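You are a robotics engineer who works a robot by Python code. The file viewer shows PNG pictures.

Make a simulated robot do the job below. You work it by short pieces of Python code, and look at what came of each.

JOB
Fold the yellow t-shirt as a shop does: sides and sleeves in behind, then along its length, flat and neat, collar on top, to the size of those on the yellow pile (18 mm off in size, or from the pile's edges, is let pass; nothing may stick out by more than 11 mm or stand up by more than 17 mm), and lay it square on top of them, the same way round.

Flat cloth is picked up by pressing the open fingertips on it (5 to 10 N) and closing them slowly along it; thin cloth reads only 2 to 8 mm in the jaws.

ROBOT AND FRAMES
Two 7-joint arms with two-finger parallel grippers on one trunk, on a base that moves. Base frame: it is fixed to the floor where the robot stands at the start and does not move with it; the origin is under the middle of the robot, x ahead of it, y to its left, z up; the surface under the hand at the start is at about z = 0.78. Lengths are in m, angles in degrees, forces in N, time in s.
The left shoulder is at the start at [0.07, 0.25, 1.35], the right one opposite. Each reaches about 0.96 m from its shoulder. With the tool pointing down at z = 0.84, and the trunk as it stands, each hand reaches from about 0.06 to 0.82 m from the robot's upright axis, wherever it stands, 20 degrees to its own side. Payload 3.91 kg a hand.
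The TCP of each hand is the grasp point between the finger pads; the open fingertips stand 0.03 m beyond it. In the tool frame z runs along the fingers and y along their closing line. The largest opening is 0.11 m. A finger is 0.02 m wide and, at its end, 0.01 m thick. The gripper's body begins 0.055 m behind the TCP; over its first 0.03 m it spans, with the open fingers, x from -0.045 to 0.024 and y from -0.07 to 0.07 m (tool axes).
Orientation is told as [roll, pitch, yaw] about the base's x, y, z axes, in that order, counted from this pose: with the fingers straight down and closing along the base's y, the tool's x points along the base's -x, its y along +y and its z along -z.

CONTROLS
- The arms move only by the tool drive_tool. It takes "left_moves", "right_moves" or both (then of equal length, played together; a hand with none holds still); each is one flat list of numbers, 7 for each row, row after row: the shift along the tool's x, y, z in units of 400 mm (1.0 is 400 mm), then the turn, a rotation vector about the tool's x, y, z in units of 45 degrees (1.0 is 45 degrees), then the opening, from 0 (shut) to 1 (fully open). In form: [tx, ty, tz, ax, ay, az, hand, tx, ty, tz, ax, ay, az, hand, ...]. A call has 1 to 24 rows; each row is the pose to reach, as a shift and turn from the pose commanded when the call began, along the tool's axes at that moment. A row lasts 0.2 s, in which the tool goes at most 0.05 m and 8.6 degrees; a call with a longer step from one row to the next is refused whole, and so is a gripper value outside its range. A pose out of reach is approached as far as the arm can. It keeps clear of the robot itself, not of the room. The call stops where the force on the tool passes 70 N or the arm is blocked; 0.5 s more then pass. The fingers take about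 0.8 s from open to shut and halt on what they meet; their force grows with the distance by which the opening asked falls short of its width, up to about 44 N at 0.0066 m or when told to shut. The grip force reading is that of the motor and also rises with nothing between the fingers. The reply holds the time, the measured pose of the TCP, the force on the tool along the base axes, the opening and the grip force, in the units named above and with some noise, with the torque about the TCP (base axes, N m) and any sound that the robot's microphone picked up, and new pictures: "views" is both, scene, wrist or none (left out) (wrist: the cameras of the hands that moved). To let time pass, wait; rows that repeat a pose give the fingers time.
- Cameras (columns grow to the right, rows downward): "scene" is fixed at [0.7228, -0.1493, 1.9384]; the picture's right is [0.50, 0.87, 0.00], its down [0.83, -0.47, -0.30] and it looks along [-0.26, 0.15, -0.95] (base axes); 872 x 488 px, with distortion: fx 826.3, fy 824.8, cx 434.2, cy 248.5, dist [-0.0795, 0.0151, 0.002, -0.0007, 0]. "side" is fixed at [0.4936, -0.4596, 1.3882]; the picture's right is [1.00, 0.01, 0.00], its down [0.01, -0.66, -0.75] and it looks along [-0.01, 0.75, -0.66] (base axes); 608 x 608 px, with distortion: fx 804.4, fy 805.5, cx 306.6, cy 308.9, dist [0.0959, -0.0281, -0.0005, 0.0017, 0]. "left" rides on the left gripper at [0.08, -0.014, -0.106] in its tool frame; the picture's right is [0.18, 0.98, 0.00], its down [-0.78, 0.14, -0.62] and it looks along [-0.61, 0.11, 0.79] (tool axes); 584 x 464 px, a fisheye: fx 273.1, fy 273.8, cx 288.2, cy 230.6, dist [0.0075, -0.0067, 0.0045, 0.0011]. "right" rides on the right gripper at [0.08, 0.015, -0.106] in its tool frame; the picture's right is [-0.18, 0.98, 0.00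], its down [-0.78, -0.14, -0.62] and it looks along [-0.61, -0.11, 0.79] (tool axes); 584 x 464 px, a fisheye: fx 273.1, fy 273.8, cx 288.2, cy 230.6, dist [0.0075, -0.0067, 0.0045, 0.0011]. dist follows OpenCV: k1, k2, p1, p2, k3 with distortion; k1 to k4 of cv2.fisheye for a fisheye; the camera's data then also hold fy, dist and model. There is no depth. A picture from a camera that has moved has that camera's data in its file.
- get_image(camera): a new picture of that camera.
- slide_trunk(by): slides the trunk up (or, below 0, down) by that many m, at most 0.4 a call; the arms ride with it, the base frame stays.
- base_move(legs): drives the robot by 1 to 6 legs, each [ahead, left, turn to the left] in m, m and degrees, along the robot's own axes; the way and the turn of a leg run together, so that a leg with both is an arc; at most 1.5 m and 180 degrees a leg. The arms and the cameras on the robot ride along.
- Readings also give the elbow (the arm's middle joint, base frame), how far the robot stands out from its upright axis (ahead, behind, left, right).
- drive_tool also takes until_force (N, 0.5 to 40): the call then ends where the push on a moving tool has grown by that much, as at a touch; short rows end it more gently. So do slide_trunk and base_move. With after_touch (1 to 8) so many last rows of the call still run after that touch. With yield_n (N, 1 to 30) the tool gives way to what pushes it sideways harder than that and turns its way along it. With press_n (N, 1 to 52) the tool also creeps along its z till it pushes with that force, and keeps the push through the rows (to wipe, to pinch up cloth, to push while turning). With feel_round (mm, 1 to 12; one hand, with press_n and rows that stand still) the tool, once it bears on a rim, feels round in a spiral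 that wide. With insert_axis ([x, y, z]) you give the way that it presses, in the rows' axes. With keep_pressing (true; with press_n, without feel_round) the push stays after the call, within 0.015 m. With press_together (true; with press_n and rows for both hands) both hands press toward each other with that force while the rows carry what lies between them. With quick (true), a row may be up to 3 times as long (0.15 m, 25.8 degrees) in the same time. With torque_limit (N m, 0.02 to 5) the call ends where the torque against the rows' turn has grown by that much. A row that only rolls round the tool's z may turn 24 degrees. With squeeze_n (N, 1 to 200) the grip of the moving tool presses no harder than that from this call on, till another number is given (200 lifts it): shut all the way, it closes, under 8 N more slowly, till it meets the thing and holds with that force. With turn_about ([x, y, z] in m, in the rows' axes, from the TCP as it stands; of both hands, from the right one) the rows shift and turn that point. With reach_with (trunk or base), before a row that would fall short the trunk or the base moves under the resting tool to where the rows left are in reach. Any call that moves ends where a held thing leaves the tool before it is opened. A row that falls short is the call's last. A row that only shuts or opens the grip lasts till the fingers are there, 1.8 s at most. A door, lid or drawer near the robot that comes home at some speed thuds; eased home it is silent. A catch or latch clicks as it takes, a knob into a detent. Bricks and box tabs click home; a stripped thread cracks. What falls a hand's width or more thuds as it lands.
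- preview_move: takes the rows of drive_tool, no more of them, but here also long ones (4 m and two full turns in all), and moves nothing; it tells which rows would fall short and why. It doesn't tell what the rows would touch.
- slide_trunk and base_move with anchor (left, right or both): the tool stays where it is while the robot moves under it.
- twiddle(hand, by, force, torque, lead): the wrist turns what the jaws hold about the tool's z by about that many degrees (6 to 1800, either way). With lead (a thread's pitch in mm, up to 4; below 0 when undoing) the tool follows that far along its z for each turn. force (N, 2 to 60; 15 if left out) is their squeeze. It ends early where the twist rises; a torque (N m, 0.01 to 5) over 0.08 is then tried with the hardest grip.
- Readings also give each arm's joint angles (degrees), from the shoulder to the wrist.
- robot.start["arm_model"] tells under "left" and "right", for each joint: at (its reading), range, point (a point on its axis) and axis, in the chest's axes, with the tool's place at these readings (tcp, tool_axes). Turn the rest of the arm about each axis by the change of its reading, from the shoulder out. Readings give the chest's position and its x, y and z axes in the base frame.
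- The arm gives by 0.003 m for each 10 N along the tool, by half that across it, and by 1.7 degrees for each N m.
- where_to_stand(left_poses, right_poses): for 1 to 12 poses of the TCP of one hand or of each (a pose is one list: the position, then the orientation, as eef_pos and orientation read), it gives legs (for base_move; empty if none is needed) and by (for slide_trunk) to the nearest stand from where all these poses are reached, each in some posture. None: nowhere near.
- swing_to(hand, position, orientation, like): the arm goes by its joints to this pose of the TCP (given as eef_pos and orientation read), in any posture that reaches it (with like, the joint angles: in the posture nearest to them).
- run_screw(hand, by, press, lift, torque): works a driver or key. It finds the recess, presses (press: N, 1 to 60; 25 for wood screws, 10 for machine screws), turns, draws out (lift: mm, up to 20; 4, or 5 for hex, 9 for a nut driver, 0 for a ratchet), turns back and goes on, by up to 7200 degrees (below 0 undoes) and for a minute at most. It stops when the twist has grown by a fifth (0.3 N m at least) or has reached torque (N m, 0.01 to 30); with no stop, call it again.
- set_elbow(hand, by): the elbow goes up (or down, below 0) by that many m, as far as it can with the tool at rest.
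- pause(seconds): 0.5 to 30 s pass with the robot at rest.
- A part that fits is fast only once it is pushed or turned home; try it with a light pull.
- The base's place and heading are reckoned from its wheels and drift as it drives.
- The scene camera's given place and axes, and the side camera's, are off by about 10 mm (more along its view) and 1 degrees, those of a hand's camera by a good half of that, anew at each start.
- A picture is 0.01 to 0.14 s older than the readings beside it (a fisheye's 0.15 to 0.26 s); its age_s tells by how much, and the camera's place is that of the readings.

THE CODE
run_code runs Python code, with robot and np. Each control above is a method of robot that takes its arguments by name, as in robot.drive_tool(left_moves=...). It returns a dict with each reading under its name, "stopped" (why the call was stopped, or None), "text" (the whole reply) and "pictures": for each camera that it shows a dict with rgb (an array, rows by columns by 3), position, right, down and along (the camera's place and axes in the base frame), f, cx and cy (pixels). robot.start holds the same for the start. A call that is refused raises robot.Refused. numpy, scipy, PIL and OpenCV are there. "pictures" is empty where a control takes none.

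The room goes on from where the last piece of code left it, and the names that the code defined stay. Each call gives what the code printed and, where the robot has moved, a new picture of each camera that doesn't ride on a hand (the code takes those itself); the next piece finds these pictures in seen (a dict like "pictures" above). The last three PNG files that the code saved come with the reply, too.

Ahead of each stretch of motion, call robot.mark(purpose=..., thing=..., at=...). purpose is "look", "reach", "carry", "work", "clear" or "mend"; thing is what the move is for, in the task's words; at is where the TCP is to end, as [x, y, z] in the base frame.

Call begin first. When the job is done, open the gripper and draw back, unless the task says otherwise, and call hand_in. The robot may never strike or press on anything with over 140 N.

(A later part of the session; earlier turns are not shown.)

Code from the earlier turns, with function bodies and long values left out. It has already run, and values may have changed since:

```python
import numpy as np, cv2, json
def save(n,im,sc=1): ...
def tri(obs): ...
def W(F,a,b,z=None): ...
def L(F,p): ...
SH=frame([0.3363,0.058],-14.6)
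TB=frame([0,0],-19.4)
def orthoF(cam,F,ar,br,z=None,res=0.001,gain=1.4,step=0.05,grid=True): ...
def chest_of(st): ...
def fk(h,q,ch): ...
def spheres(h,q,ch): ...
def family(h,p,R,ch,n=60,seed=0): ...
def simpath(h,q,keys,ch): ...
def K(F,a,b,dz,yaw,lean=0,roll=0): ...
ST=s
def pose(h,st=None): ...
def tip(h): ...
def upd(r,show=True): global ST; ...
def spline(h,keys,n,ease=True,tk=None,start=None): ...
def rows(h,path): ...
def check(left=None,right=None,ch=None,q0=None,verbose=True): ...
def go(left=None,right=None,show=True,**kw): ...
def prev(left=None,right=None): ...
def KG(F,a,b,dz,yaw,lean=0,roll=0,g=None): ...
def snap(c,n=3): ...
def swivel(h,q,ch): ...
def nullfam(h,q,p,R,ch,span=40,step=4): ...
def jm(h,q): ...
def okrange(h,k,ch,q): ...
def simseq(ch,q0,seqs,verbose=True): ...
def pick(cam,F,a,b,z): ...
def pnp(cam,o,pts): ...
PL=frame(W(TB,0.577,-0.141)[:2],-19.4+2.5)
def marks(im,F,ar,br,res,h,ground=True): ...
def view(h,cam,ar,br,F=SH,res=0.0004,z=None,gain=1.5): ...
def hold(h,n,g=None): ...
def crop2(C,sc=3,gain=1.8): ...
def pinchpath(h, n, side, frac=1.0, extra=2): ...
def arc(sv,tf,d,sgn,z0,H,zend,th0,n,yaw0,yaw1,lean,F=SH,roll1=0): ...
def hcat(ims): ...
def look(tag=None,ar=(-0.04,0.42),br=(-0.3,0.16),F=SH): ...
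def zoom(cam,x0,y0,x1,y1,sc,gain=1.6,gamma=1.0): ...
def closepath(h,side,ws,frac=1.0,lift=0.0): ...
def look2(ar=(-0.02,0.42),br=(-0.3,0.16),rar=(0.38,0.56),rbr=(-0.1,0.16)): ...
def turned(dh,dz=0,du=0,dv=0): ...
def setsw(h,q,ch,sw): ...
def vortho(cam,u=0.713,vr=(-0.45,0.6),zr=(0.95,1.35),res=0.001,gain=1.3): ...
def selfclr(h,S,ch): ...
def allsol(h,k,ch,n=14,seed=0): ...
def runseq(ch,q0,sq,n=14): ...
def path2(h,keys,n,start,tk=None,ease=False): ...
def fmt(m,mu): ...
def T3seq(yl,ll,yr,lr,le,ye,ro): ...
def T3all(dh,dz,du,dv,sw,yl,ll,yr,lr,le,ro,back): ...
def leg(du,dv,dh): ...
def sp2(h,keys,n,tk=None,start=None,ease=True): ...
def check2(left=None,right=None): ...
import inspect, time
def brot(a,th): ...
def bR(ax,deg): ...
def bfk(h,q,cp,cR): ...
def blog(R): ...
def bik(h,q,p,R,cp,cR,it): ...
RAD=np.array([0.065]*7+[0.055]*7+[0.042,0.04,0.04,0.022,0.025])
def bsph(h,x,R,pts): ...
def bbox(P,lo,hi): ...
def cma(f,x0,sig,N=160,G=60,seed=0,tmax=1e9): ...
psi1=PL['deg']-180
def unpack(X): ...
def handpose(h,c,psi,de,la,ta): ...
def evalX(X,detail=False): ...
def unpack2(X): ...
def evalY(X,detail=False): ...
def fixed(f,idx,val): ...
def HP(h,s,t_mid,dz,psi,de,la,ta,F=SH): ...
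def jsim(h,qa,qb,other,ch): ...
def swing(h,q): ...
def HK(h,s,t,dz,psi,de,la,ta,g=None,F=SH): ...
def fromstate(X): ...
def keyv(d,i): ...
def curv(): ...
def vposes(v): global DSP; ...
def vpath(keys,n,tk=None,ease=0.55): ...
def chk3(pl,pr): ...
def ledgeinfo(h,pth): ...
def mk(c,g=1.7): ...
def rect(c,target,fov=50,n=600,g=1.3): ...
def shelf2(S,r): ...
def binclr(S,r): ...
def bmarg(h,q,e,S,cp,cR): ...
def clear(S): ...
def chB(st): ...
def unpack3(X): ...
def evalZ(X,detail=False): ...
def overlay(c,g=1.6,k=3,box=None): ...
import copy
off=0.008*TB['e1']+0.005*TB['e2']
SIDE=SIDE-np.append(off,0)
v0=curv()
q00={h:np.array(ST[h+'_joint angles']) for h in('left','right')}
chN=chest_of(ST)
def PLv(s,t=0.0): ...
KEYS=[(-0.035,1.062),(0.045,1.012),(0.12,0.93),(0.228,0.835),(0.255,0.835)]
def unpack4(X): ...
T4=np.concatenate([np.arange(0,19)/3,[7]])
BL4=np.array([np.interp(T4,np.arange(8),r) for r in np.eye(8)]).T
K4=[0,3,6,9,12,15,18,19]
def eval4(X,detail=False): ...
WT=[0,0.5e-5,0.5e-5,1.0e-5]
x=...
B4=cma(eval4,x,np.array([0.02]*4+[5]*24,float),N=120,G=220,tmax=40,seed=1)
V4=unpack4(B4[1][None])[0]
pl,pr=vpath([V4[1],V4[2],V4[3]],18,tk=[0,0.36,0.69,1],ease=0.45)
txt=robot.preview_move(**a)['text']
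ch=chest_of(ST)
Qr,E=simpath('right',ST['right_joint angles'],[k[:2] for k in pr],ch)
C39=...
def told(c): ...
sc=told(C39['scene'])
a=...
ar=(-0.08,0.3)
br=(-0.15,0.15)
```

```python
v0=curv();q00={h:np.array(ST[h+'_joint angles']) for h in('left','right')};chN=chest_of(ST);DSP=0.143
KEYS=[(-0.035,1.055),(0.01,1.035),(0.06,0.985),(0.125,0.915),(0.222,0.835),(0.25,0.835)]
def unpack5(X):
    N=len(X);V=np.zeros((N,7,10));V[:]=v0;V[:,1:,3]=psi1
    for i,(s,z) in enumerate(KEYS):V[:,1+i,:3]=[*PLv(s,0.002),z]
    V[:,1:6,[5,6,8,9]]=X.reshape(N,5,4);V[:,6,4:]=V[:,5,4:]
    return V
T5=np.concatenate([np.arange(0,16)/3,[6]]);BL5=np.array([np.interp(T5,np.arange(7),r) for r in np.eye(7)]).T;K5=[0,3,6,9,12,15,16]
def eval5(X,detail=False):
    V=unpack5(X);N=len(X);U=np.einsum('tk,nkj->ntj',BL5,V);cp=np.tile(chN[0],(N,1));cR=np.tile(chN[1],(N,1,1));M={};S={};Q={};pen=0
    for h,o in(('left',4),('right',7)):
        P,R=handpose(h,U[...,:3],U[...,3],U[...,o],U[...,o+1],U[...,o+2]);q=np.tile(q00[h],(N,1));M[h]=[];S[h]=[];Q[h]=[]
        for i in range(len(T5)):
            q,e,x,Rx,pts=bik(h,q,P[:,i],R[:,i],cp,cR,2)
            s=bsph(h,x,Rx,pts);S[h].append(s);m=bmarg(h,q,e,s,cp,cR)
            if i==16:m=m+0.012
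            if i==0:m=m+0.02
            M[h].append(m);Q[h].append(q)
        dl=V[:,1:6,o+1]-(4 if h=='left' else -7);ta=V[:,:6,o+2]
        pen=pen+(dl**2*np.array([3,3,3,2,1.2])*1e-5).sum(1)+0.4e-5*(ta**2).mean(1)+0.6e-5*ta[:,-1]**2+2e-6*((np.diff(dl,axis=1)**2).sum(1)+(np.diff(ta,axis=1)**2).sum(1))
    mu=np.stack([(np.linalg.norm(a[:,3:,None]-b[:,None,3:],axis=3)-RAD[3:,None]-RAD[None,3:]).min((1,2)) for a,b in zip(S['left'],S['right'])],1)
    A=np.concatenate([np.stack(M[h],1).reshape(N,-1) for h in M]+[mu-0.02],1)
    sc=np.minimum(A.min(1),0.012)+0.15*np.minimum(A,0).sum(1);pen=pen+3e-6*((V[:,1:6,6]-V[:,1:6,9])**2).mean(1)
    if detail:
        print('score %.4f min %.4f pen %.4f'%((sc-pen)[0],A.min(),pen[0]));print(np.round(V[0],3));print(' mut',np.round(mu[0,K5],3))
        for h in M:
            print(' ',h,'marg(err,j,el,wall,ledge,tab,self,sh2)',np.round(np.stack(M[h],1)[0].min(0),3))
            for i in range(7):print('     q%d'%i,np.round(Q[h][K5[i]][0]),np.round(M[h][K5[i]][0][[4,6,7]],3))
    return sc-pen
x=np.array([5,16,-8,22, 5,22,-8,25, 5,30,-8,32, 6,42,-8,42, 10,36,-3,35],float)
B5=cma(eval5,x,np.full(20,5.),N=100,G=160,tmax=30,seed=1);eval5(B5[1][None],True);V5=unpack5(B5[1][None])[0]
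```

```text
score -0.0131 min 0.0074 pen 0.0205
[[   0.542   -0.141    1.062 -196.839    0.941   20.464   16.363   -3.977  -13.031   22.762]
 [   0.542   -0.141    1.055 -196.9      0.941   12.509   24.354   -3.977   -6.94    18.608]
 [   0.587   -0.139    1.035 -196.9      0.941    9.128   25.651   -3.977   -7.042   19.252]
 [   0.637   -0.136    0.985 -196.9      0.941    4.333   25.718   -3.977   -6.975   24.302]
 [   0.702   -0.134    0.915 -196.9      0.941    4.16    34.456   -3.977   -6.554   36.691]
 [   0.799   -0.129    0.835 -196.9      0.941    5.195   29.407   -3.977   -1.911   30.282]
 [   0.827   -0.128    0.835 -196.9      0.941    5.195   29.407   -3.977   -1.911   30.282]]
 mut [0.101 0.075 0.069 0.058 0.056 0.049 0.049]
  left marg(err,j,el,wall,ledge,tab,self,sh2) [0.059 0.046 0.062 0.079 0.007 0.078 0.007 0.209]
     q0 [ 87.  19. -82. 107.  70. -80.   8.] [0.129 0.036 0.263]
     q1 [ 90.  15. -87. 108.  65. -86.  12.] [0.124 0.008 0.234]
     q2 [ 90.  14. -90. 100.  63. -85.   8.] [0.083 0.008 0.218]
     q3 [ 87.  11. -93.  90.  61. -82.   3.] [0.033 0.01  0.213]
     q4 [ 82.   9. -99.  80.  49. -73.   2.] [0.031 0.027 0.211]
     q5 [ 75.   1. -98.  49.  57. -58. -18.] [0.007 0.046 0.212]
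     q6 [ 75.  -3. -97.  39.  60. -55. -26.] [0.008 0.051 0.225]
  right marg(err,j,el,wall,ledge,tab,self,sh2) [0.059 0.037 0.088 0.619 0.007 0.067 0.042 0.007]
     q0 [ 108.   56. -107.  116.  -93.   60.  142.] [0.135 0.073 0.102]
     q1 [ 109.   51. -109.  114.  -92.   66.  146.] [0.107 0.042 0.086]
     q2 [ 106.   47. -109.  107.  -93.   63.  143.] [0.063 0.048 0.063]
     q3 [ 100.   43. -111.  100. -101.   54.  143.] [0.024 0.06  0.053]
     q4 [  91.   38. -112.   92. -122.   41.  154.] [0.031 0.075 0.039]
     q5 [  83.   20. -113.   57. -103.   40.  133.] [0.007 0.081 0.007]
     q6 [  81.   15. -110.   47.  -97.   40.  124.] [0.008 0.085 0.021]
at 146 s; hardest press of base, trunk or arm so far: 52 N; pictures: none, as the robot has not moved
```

```python
SPC=[0.1356,0.1425]
def vposes(v):
    global DSP
    keep=DSP;DSP=v[10];o=[(*handpose(h,v[:3],v[3],*v[i:i+3]),0) for h,i in(('left',4),('right',7))];DSP=keep;return o
_curv=curv
def curv(): return np.append(_curv(),np.linalg.norm((tip('left')-tip('right'))[:2]))
def VK(s,t,z,ll,lt,rl,rt,sp,dl=1,dr=-3,dpsi=0): return np.array([*PLv(s,t),z,psi1+dpsi,dl,ll,lt,dr,rl,rt,sp])
k=VK(-0.03,0.002,1.052,9,22,-7,19,0.143)
pl,pr=vpath([k],5);chk3(pl,pr);prev(pl,pr)
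ch=chest_of(ST);Ql,E=simpath('left',ST['left_joint angles'],[k_[:2] for k_ in pl],ch)
if min(selfclr('left',spheres('left',q,ch),ch) for q in Ql)>0.007:
    robot.mark(purpose='work',thing='spread the hanging yellow t-shirt flat before laying it on the pile',at=[float(v) for v in pl[-1][0]])
    go(pl,pr)
    time.sleep(1.0)
    C40={c:snap(c) for c in('left','right','scene')}
    save('a.png',np.clip(np.hstack([C40['left']['rgb'][0:260,180:380],C40['right']['rgb'][0:260,210:410]])*1.9,0,255).astype(np.uint8),4)
    save('b.png',overlay(told(C40['scene']),box=(80,420,260,488),k=4))
    print(np.round(curv(),3))
```

```text
left step 0.003 3.2 err 0.000 wall/ledge/table [0.118 0.13  0.308] q [ 91.  13. -87. 104.  68. -88.  11.]
right step 0.003 1.7 err 0.000 wall/ledge/table [0.659 0.123 0.191] q [ 108.   51. -109.  114.  -93.   65.  144.]
mutual 0.069
   left jm 26 el 104 self 0.013 dq 2
   right jm 27 el 113 self 0.054 dq 1
   side cam 0.138
every row is in reach
t 147.7 stopped None chest [0.0167, 0.0715, 1.2307]
  left tip SH [ 0.2256 -0.2555] dz 0.2763 [21.9, -8.6, -109.5] F [-0.1, -1.5, -0.3] w 0.0064 25.6 q [90.6, 13.4, -86.8, 104.8, 68.1, -88.6, 11.1] clr [0.15  0.139 0.311]
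  right tip SH [ 0.2193 -0.3982] dz 0.2763 [-19.0, -6.4, 72.4] F [0.5, 1.2, -1.0] w 0.0053 43.3 q [108.5, 51.4, -108.3, 114.4, -92.9, 65.4, 144.7] clr [0.659 0.127 0.193]
  mutual 0.070
   ["left joints allow a turn about the tool's z of: [190.0, -180.0]", "right joints allow a turn about the tool's z of: [20.0, -310.0]", 'hardest press of base, trunk or arm so far: 52 N', 'stops so far: 2']
[   0.547   -0.141    1.052 -197.14     1.081    9.258   21.641   -2.658   -6.765   18.877    0.143]
at 148 s; hardest press of base, trunk or arm so far: 52 N; pictures: scene, side, a.png, b.png
```

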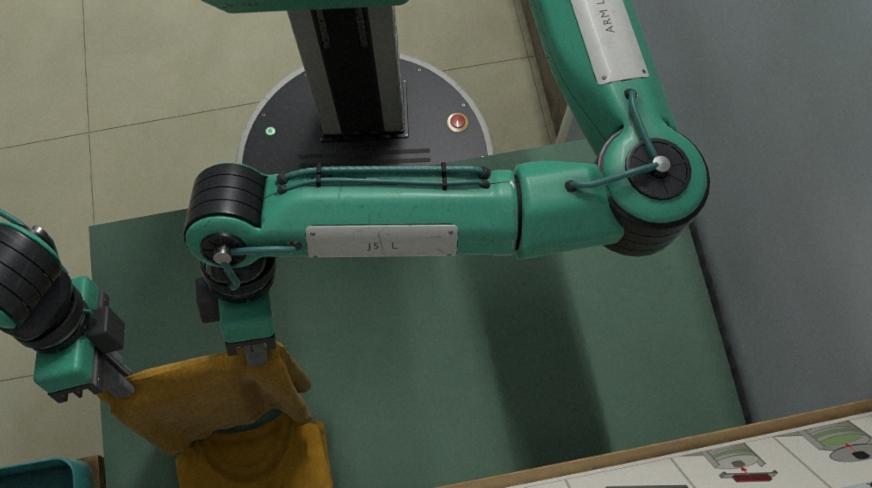

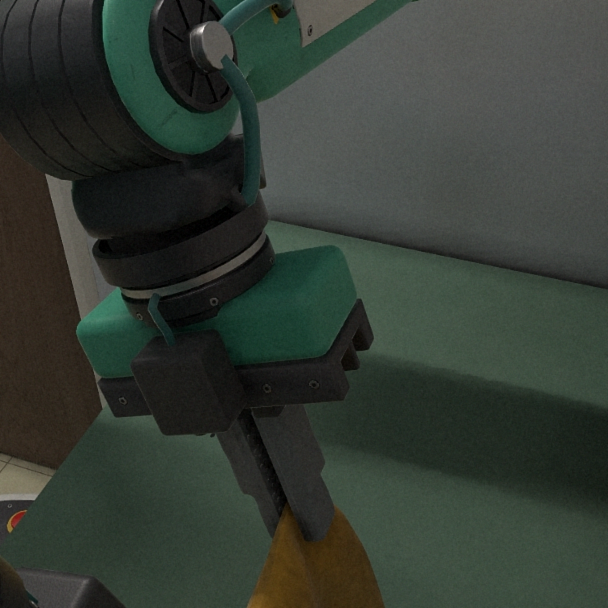

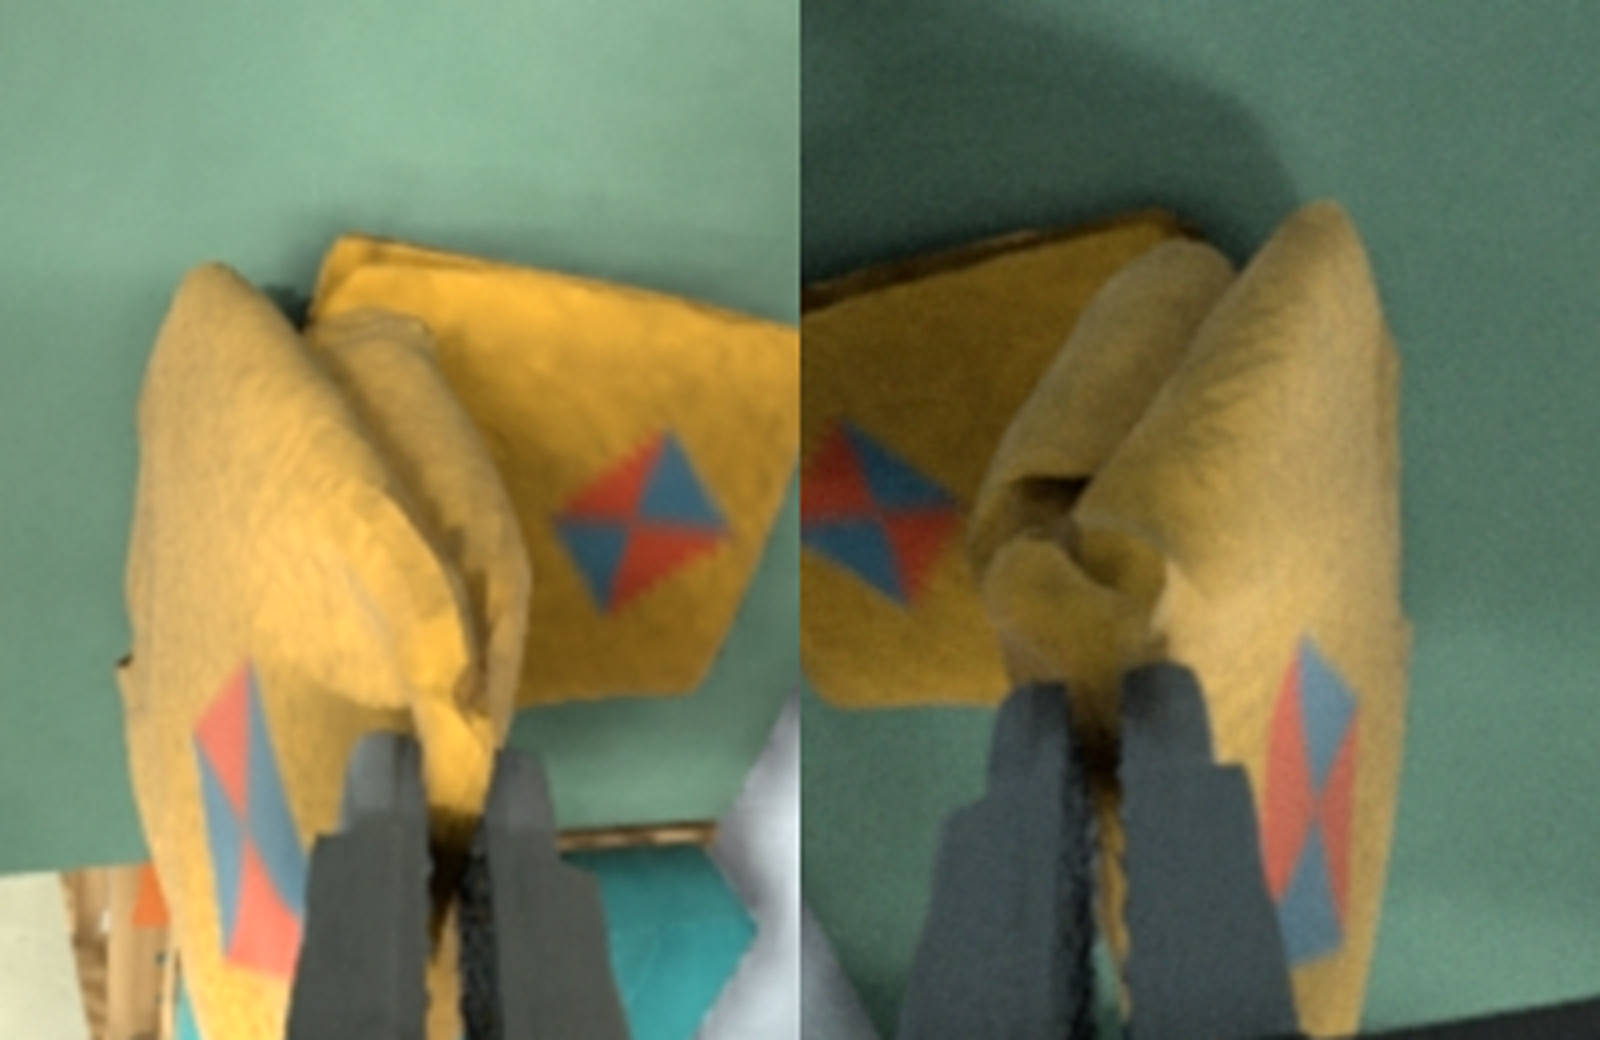

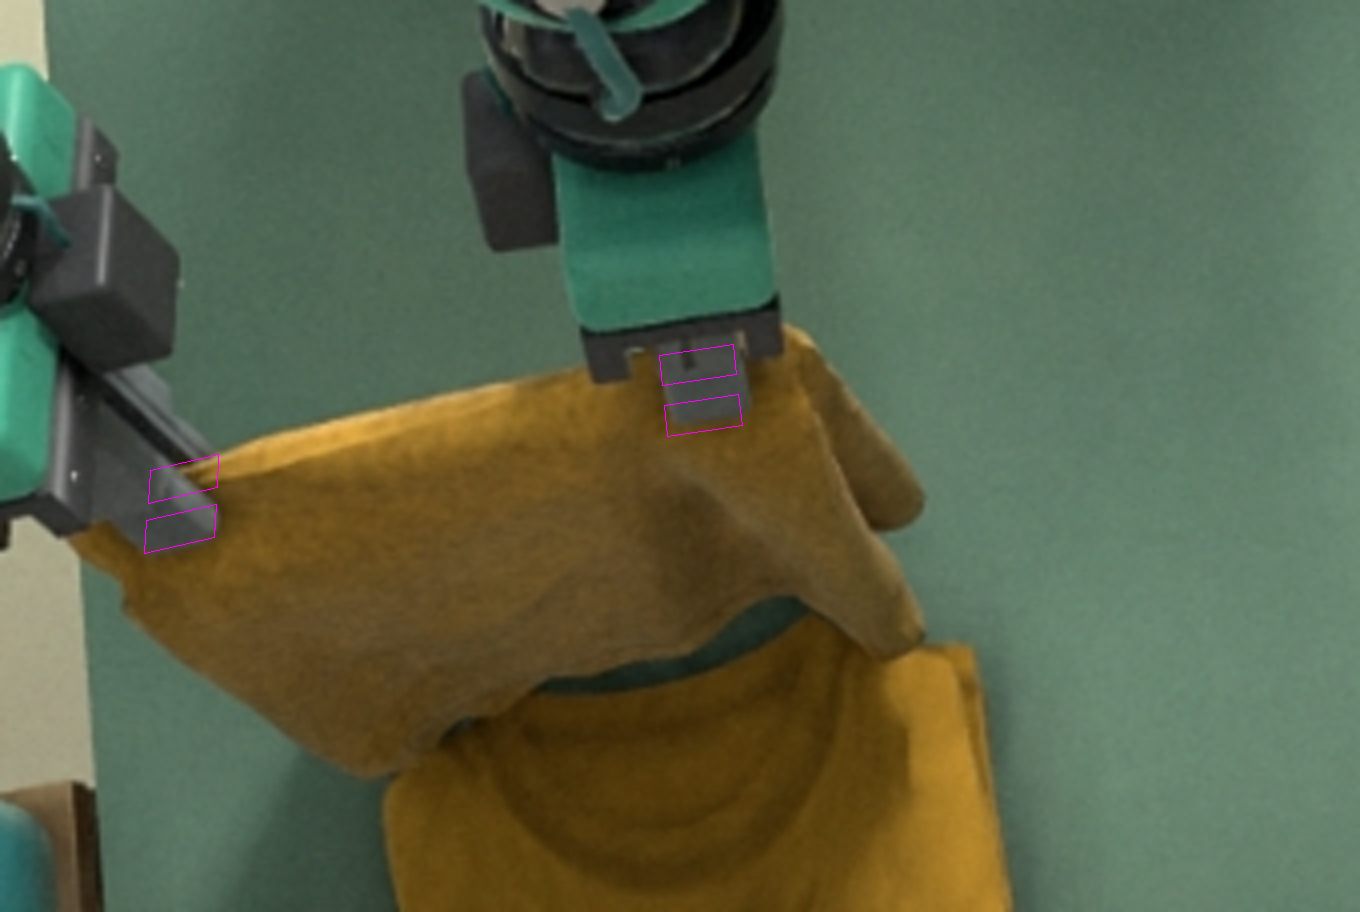

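```python
sc=told(C40['scene'])
def T3d(nm,obs):
    P,e=tri([(c,np.array(uv,float)) for c,uv in obs]);print(nm,np.round(L(PL,P),3),round(float(P[2]),3),[x.tolist() for x in e])
T3d('L hem fwd',[(sc,(301.5,424)),(C40['left'],(287,81)),])
T3d('L hem out',[(sc,(310,419)),(C40['left'],(270,78)),])
T3d('R hem fwd',[(sc,(173,454)),(C40['right'],(288,70))])
T3d('L shoulder',[(sc,(309,387)),(C40['left'],(232,66))])
T3d('collar tip R',[(C40['left'],(210,166)),(C40['right'],(359,86))])
T3d('pile L shoulder top',[(sc,(318,426)),(C40['left'],(270,67))])
T3d('pile L shoulder low',[(sc,(323,421.5)),(C40['left'],(265,59))])
T3d('pile R shoulder top',[(sc,(177,457)),(C40['right'],(297,56))])
T3d('pile logo centre',[(C40['left'],(338,131)),(C40['right'],(229,129))])
T3d('pile logo far',[(C40['left'],(362.5,132)),(C40['right'],(206,129))])
ar=(-0.06,0.28);br=(-0.14,0.14)
save('a.png',np.hstack([orthoF(c,PL,ar,br,z=0.812,res=0.0005,step=0.02,gain=1.9) for c in(C40['left'],C40['right'],sc)]))
```

```text
L hem fwd [0.03  0.088] 0.876 [[2.1, 0.1], [-0.9, 2.1]]
L hem out [0.02  0.089] 0.849 [[-3.4, -0.4], [1.5, -3.3]]
R hem fwd [ 0.027 -0.089] 0.849 [[-0.1, 0.1], [0.1, 0.1]]
L shoulder [-0.024  0.095] 0.829 [[-1.8, -0.2], [0.7, -1.8]]
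collar tip R [-0.048 -0.054] 0.83 [[-2.1, 0.1], [-2.5, 0.3]]
pile L shoulder top [0.028 0.095] 0.818 [[-2.6, -0.1], [1.0, -2.4]]
pile L shoulder low [0.023 0.102] 0.808 [[-1.9, -0.0], [0.6, -1.8]]
pile R shoulder top [ 0.026 -0.097] 0.804 [[-0.0, 0.0], [0.0, 0.0]]
pile logo centre [ 0.164 -0.005] 0.813 [[-1.1, -0.3], [-1.0, 0.5]]
pile logo far [ 0.22  -0.008] 0.804 [[-2.5, -0.9], [-2.5, 1.3]]
at 148 s; hardest press of base, trunk or arm so far: 52 N; pictures: a.png
```

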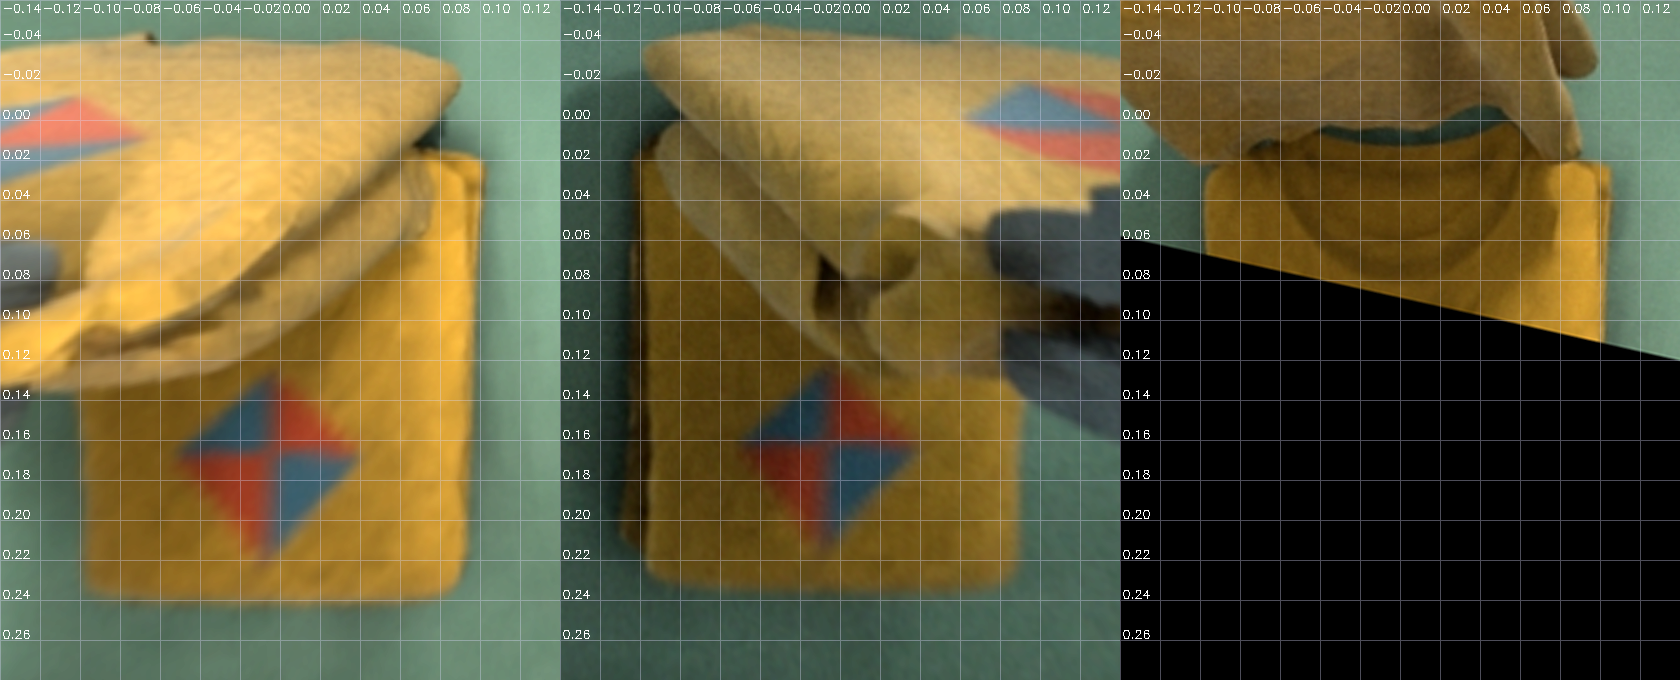

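```python
ks=[VK(-0.04,0.002,1.026,9,22,-7,19,0.1425),VK(-0.025,0.002,1.009,8,22,-7,20,0.1425),VK(0.035,0.001,0.999,6,24,-7,22,0.1425)]
pl,pr=vpath(ks,11,tk=[0,0.3,0.52,1]);chk3(pl,pr)
robot.mark(purpose='carry',thing='lay the yellow t-shirt on the yellow pile, collar end first',at=[float(v) for v in vposes(VK(0.222,-0.003,0.835,5,30,-3,30,0.142))[1][0]])
go(pl,pr)
def look3(box=(80,420,260,488)):
    time.sleep(0.6)
    C={c:snap(c) for c in('left','right','scene')}
    save('a.png',np.clip(np.hstack([C['left']['rgb'][0:280,120:400],C['right']['rgb'][0:280,190:470]])*1.9,0,255).astype(np.uint8),3.3)
    save('b.png',overlay(told(C['scene']),box=box,k=4))
    ar=(-0.08,0.28);br=(-0.14,0.14)
    save('c.png',np.hstack([orthoF(c,PL,ar,br,z=0.818,res=0.0005,step=0.02,gain=1.9) for c in(C['left'],C['right'],told(C['scene']))]))
    print(np.round(curv(),3),np.round([L(PL,tip(h)) for h in('left','right')],4).tolist())
    return C
C41=look3()
```

```text
left step 0.013 0.6 err 0.000 wall/ledge/table [0.151 0.074 0.27 ] q [ 88.  12. -92.  94.  63. -84.   4.]
right step 0.013 0.6 err 0.000 wall/ledge/table [0.659 0.064 0.151] q [ 102.   45. -110.  103.  -98.   57.  142.]
mutual 0.062
   left jm 26 el 93 self 0.013 dq 1
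   right jm 25 el 103 self 0.054 dq 2
   side cam 0.144
t 150.9 stopped None chest [0.0175, 0.0713, 1.2315]
  left tip SH [ 0.2906 -0.2586] dz 0.2229 [24.0, -5.5, -108.4] F [-0.3, -1.3, -0.4] w 0.0064 25.3 q [88.3, 12.2, -92.4, 94.8, 63.5, -83.5, 5.3] clr [0.158 0.078 0.272]
  right tip SH [ 0.2848 -0.4008] dz 0.2229 [-22.0, -6.6, 72.9] F [0.6, 1.2, -1.1] w 0.0053 43.8 q [102.0, 45.5, -110.0, 104.2, -98.2, 57.5, 142.5] clr [0.659 0.067 0.153]
  mutual 0.063
   ["left joints allow a turn about the tool's z of: [180.0, -210.0]", "right joints allow a turn about the tool's z of: [30.0, -310.0]", 'hardest press of base, trunk or arm so far: 52 N', 'stops so far: 2']
[   0.612   -0.138    0.999 -196.933    0.976    6.017   23.883   -2.826   -7.113   21.847    0.142] [[0.0354, 0.0726], [0.0353, -0.0698]]
at 152 s; hardest press of base, trunk or arm so far: 52 N; pictures: scene, side, a.png, b.png, c.png
```

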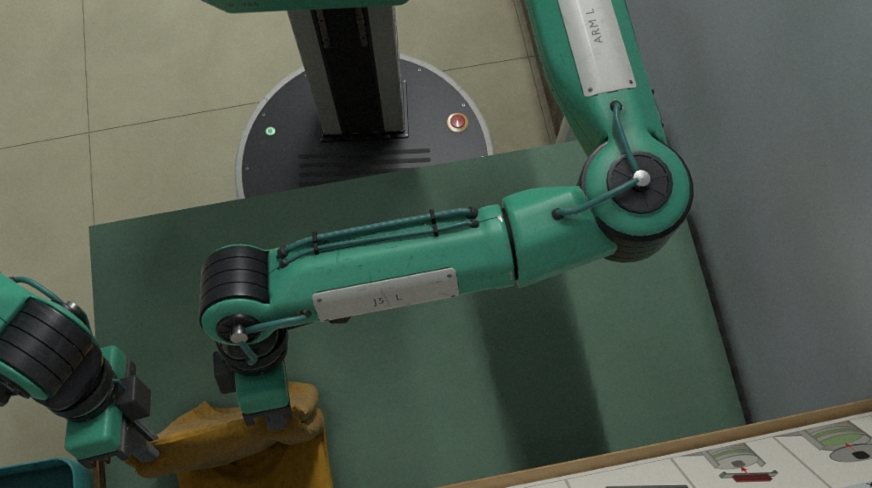

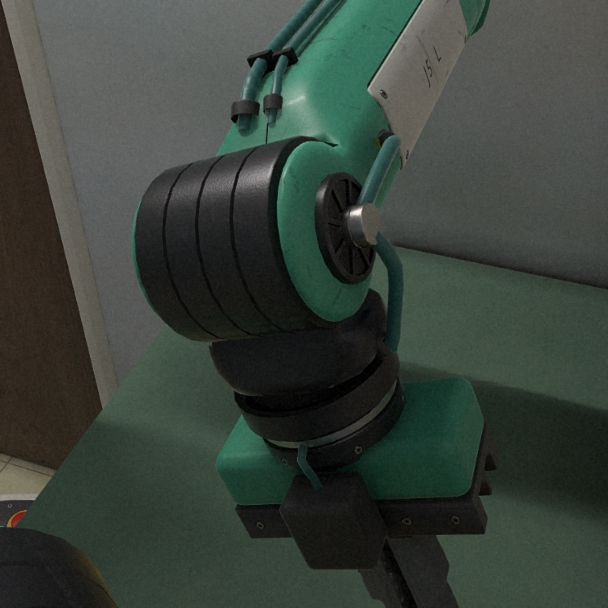

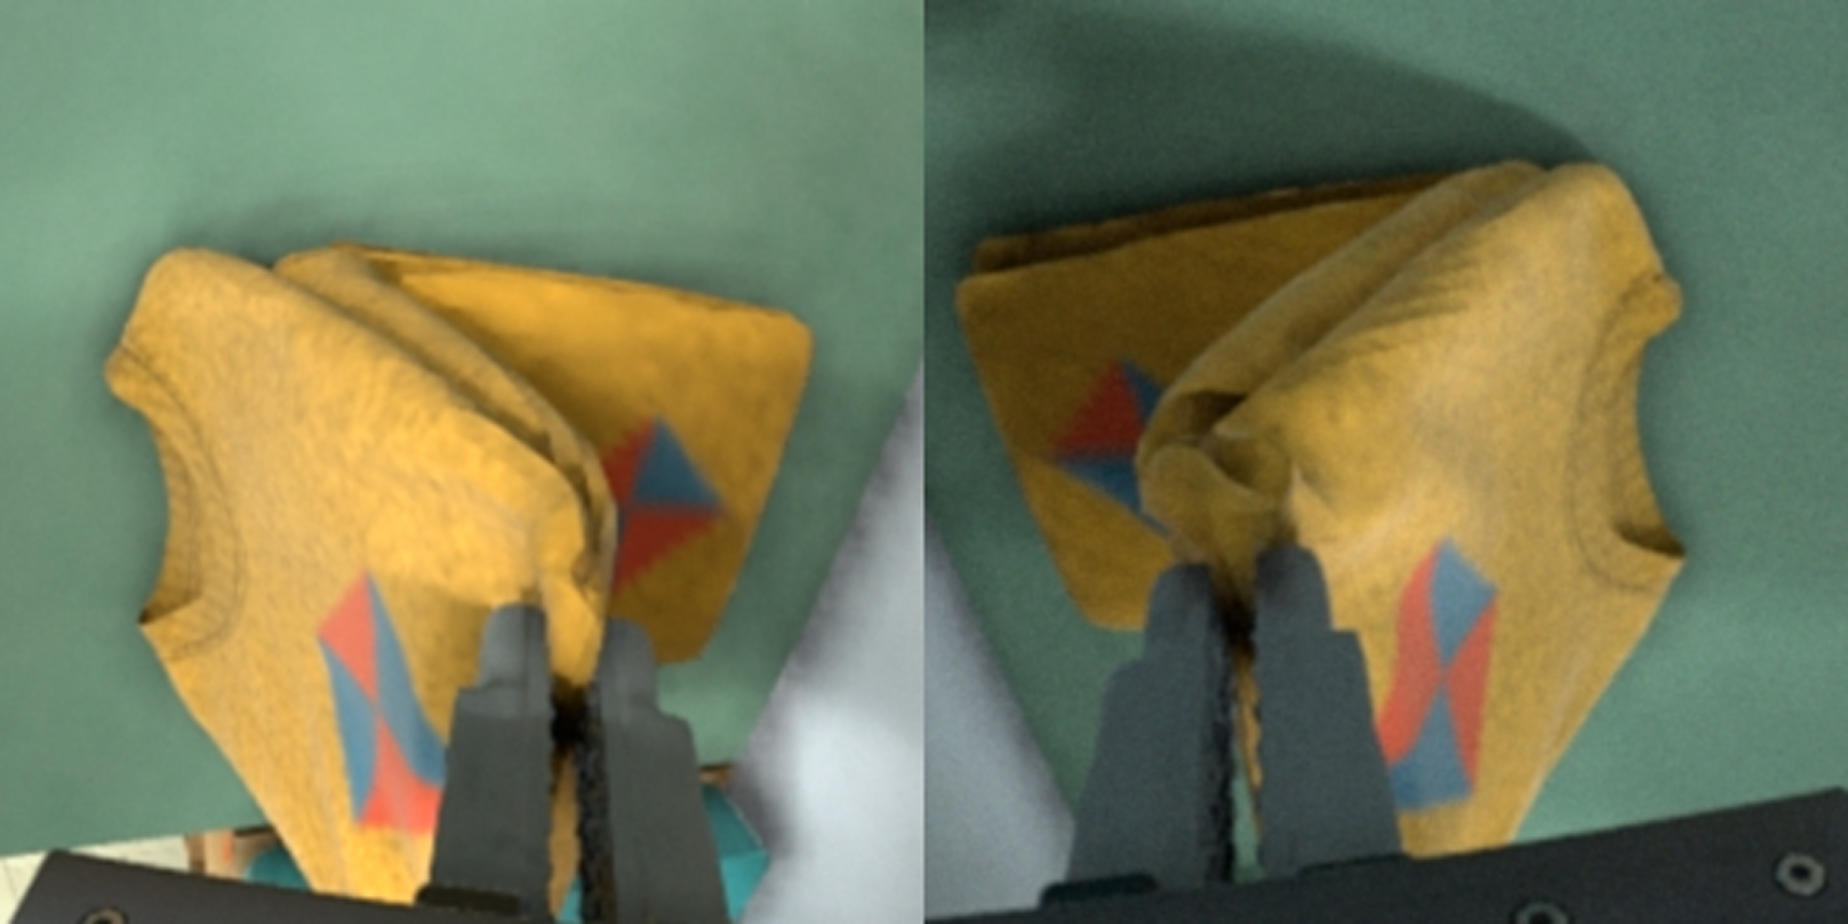

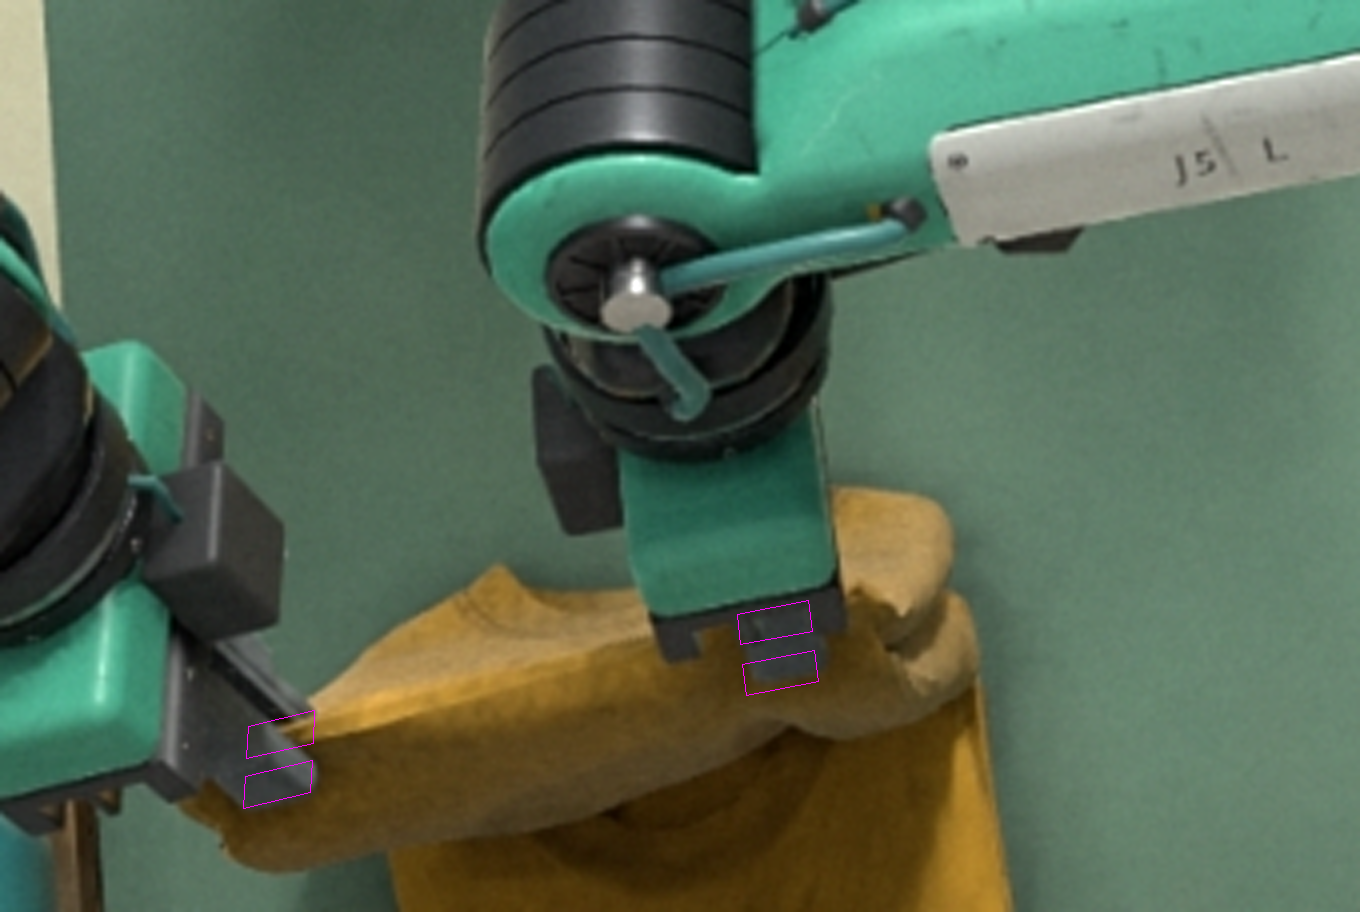

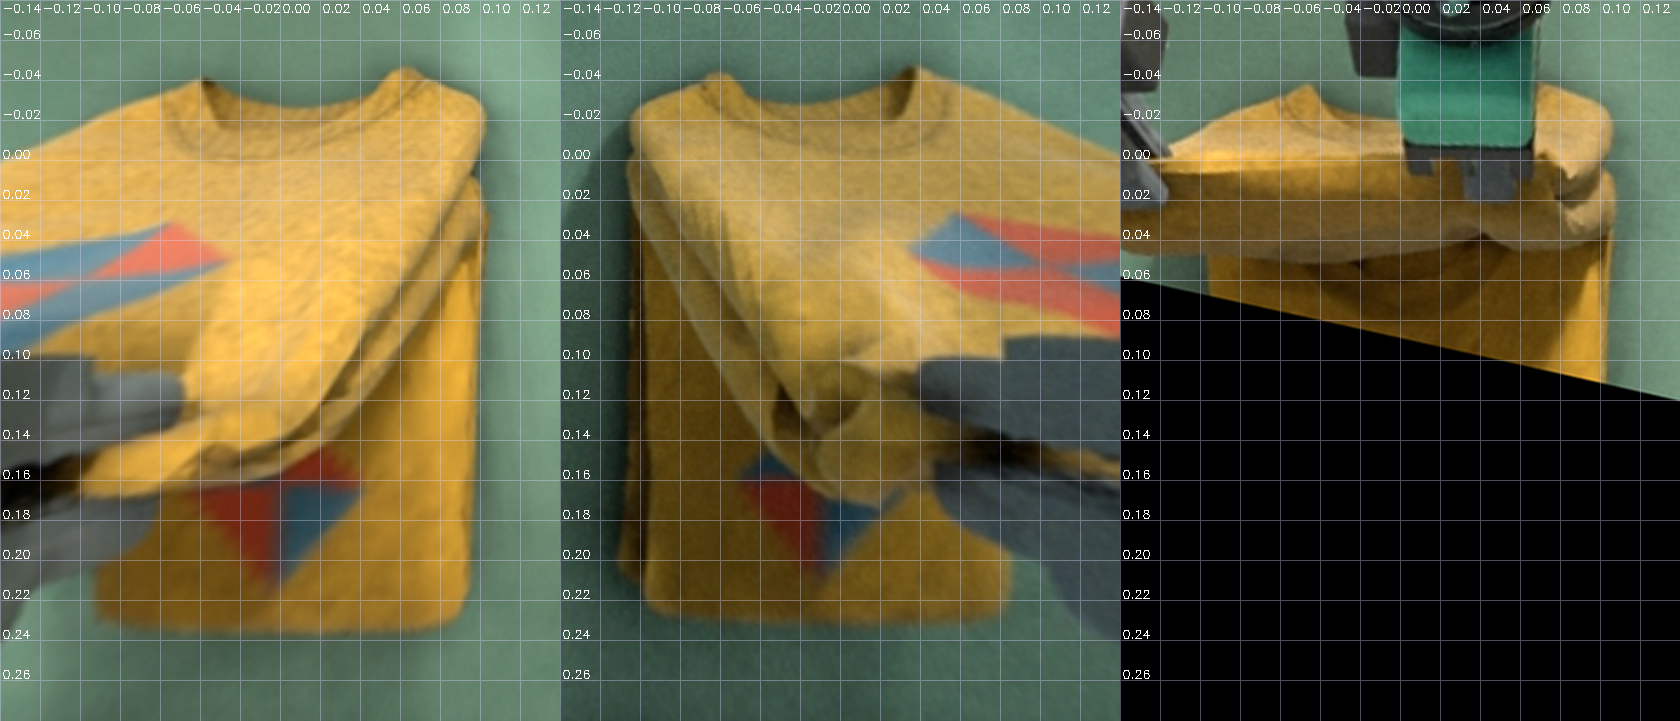

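```python
ks=[VK(0.09,0.0,0.982,5,32,-7,33,0.1425),VK(0.15,-0.001,0.925,5,42,-6,43,0.1425)]
pl,pr=vpath(ks,10);chk3(pl,pr);ledgeinfo('left',pl);ledgeinfo('right',pr);prev(pl,pr)
ch=chest_of(ST)
mm=min(min(clear(spheres(h,q,ch))[1] for q in simpath(h,ST[h+'_joint angles'],[k_[:2] for k_ in p_],ch)[0]) for h,p_ in(('left',pl),('right',pr)))
jj=min(min(jm(h,q) for q in simpath(h,ST[h+'_joint angles'],[k_[:2] for k_ in p_],ch)[0]) for h,p_ in(('left',pl),('right',pr)))
print(mm,jj)
if mm>0.028 and jj>11:
    go(pl,pr);C42=look3()
```

```text
left step 0.019 2.3 err 0.000 wall/ledge/table [0.16  0.023 0.168] q [  83.    8. -102.   79.   42.  -71.    6.]
right step 0.019 2.7 err 0.000 wall/ledge/table [0.659 0.02  0.069] q [  89.   38. -110.   90. -131.   39.  157.]
mutual 0.057
   left jm 31 el 79 self 0.020 dq 3
   right jm 14 el 89 self 0.068 dq 4
   side cam 0.154
left 15:0.069 15:0.062 15:0.054 15:0.045 15:0.035 15:0.027 15:0.023 15:0.025 15:0.031 15:0.037
right 16:0.060 16:0.055 16:0.048 16:0.040 16:0.031 16:0.024 16:0.020 16:0.023 16:0.030 16:0.036
every row is in reach
0.020308105571244996 14.759656033101834
at 152 s; hardest press of base, trunk or arm so far: 52 N; pictures: scene, side
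```

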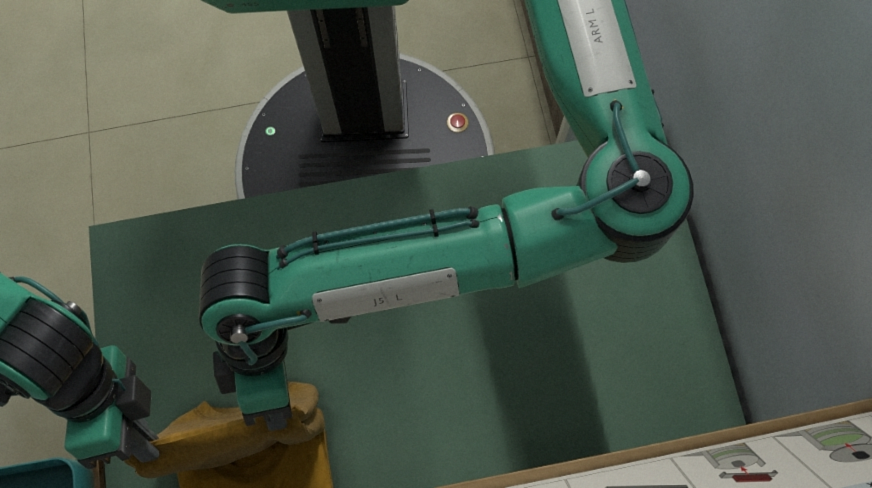

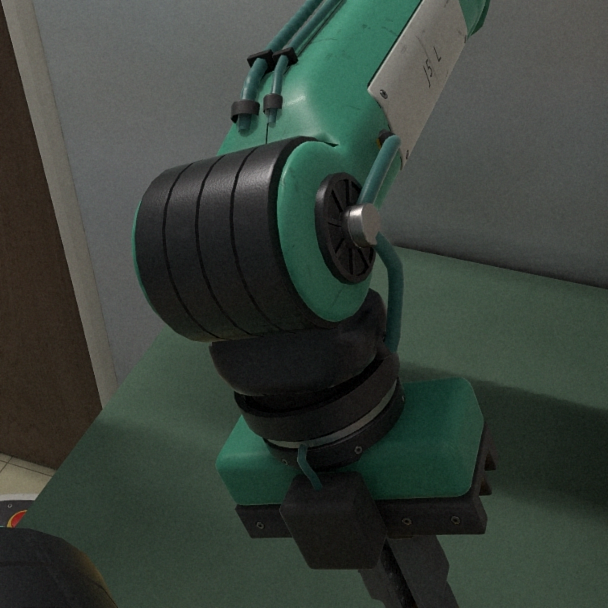

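```python
def gate(pl,pr,lim=0.028):
    ch=chest_of(ST);mm=1;jj=99
    for h,p_ in(('left',pl),('right',pr)):
        if p_ is None: continue
        Q=simpath(h,ST[h+'_joint angles'],[k_[:2] for k_ in p_],ch)[0]
        mm=min(mm,min(clear(spheres(h,q,ch))[1] for q in Q));jj=min(jj,min(jm(h,q) for q in Q))
    print('shelf %.3f joint margin %.0f'%(mm,jj));return mm>lim and jj>10
ks=[VK(0.09,0.0,0.975,5,39,-8,39,0.1425),VK(0.15,-0.001,0.92,5,44,-7,44,0.1425)]
pl,pr=vpath(ks,10);chk3(pl,pr);ledgeinfo('left',pl);ledgeinfo('right',pr)
if gate(pl,pr):
    go(pl,pr);C42=look3()
```

```text
left step 0.019 3.6 err 0.000 wall/ledge/table [0.161 0.038 0.159] q [  83.    8. -104.   80.   39.  -70.    8.]
right step 0.019 4.1 err 0.000 wall/ledge/table [0.659 0.033 0.061] q [  88.   38. -110.   90. -133.   37.  158.]
mutual 0.059
   left jm 31 el 79 self 0.021 dq 3
   right jm 13 el 89 self 0.069 dq 6
   side cam 0.159
left 15:0.072 15:0.069 15:0.065 15:0.058 15:0.050 15:0.042 15:0.038 15:0.038 15:0.041 15:0.045
right 16:0.063 16:0.061 16:0.057 16:0.052 16:0.044 16:0.037 16:0.033 16:0.034 16:0.038 16:0.043
shelf 0.033 joint margin 14
t 154.0 stopped None chest [0.0174, 0.071, 1.2304]
  left tip SH [ 0.4051 -0.2658] dz 0.1451 [44.1, -3.5, -109.4] F [-0.4, -1.5, -0.6] w 0.0064 25.4 q [83.3, 8.5, -103.3, 80.9, 39.1, -71.4, 8.0] clr [0.165 0.044 0.163]
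  right tip SH [ 0.3992 -0.4085] dz 0.1442 [-44.1, -5.1, 74.8] F [0.5, 1.0, -1.8] w 0.0053 43.5 q [86.3, 39.2, -106.9, 91.0, -133.2, 39.0, 156.5] clr [0.659 0.041 0.064]
  mutual 0.059
   ["left joints allow a turn about the tool's z of: [200.0, -220.0]", "right joints allow a turn about the tool's z of: [80.0, -360.0]", 'hardest press of base, trunk or arm so far: 52 N', 'stops so far: 2']
[   0.727   -0.136    0.92  -196.972    0.958    4.868   43.997   -3.151   -7.084   43.881    0.143] [[0.1501, 0.07], [0.1499, -0.0729]]
at 154 s; hardest press of base, trunk or arm so far: 52 N; pictures: scene, side, a.png, b.png, c.png
```

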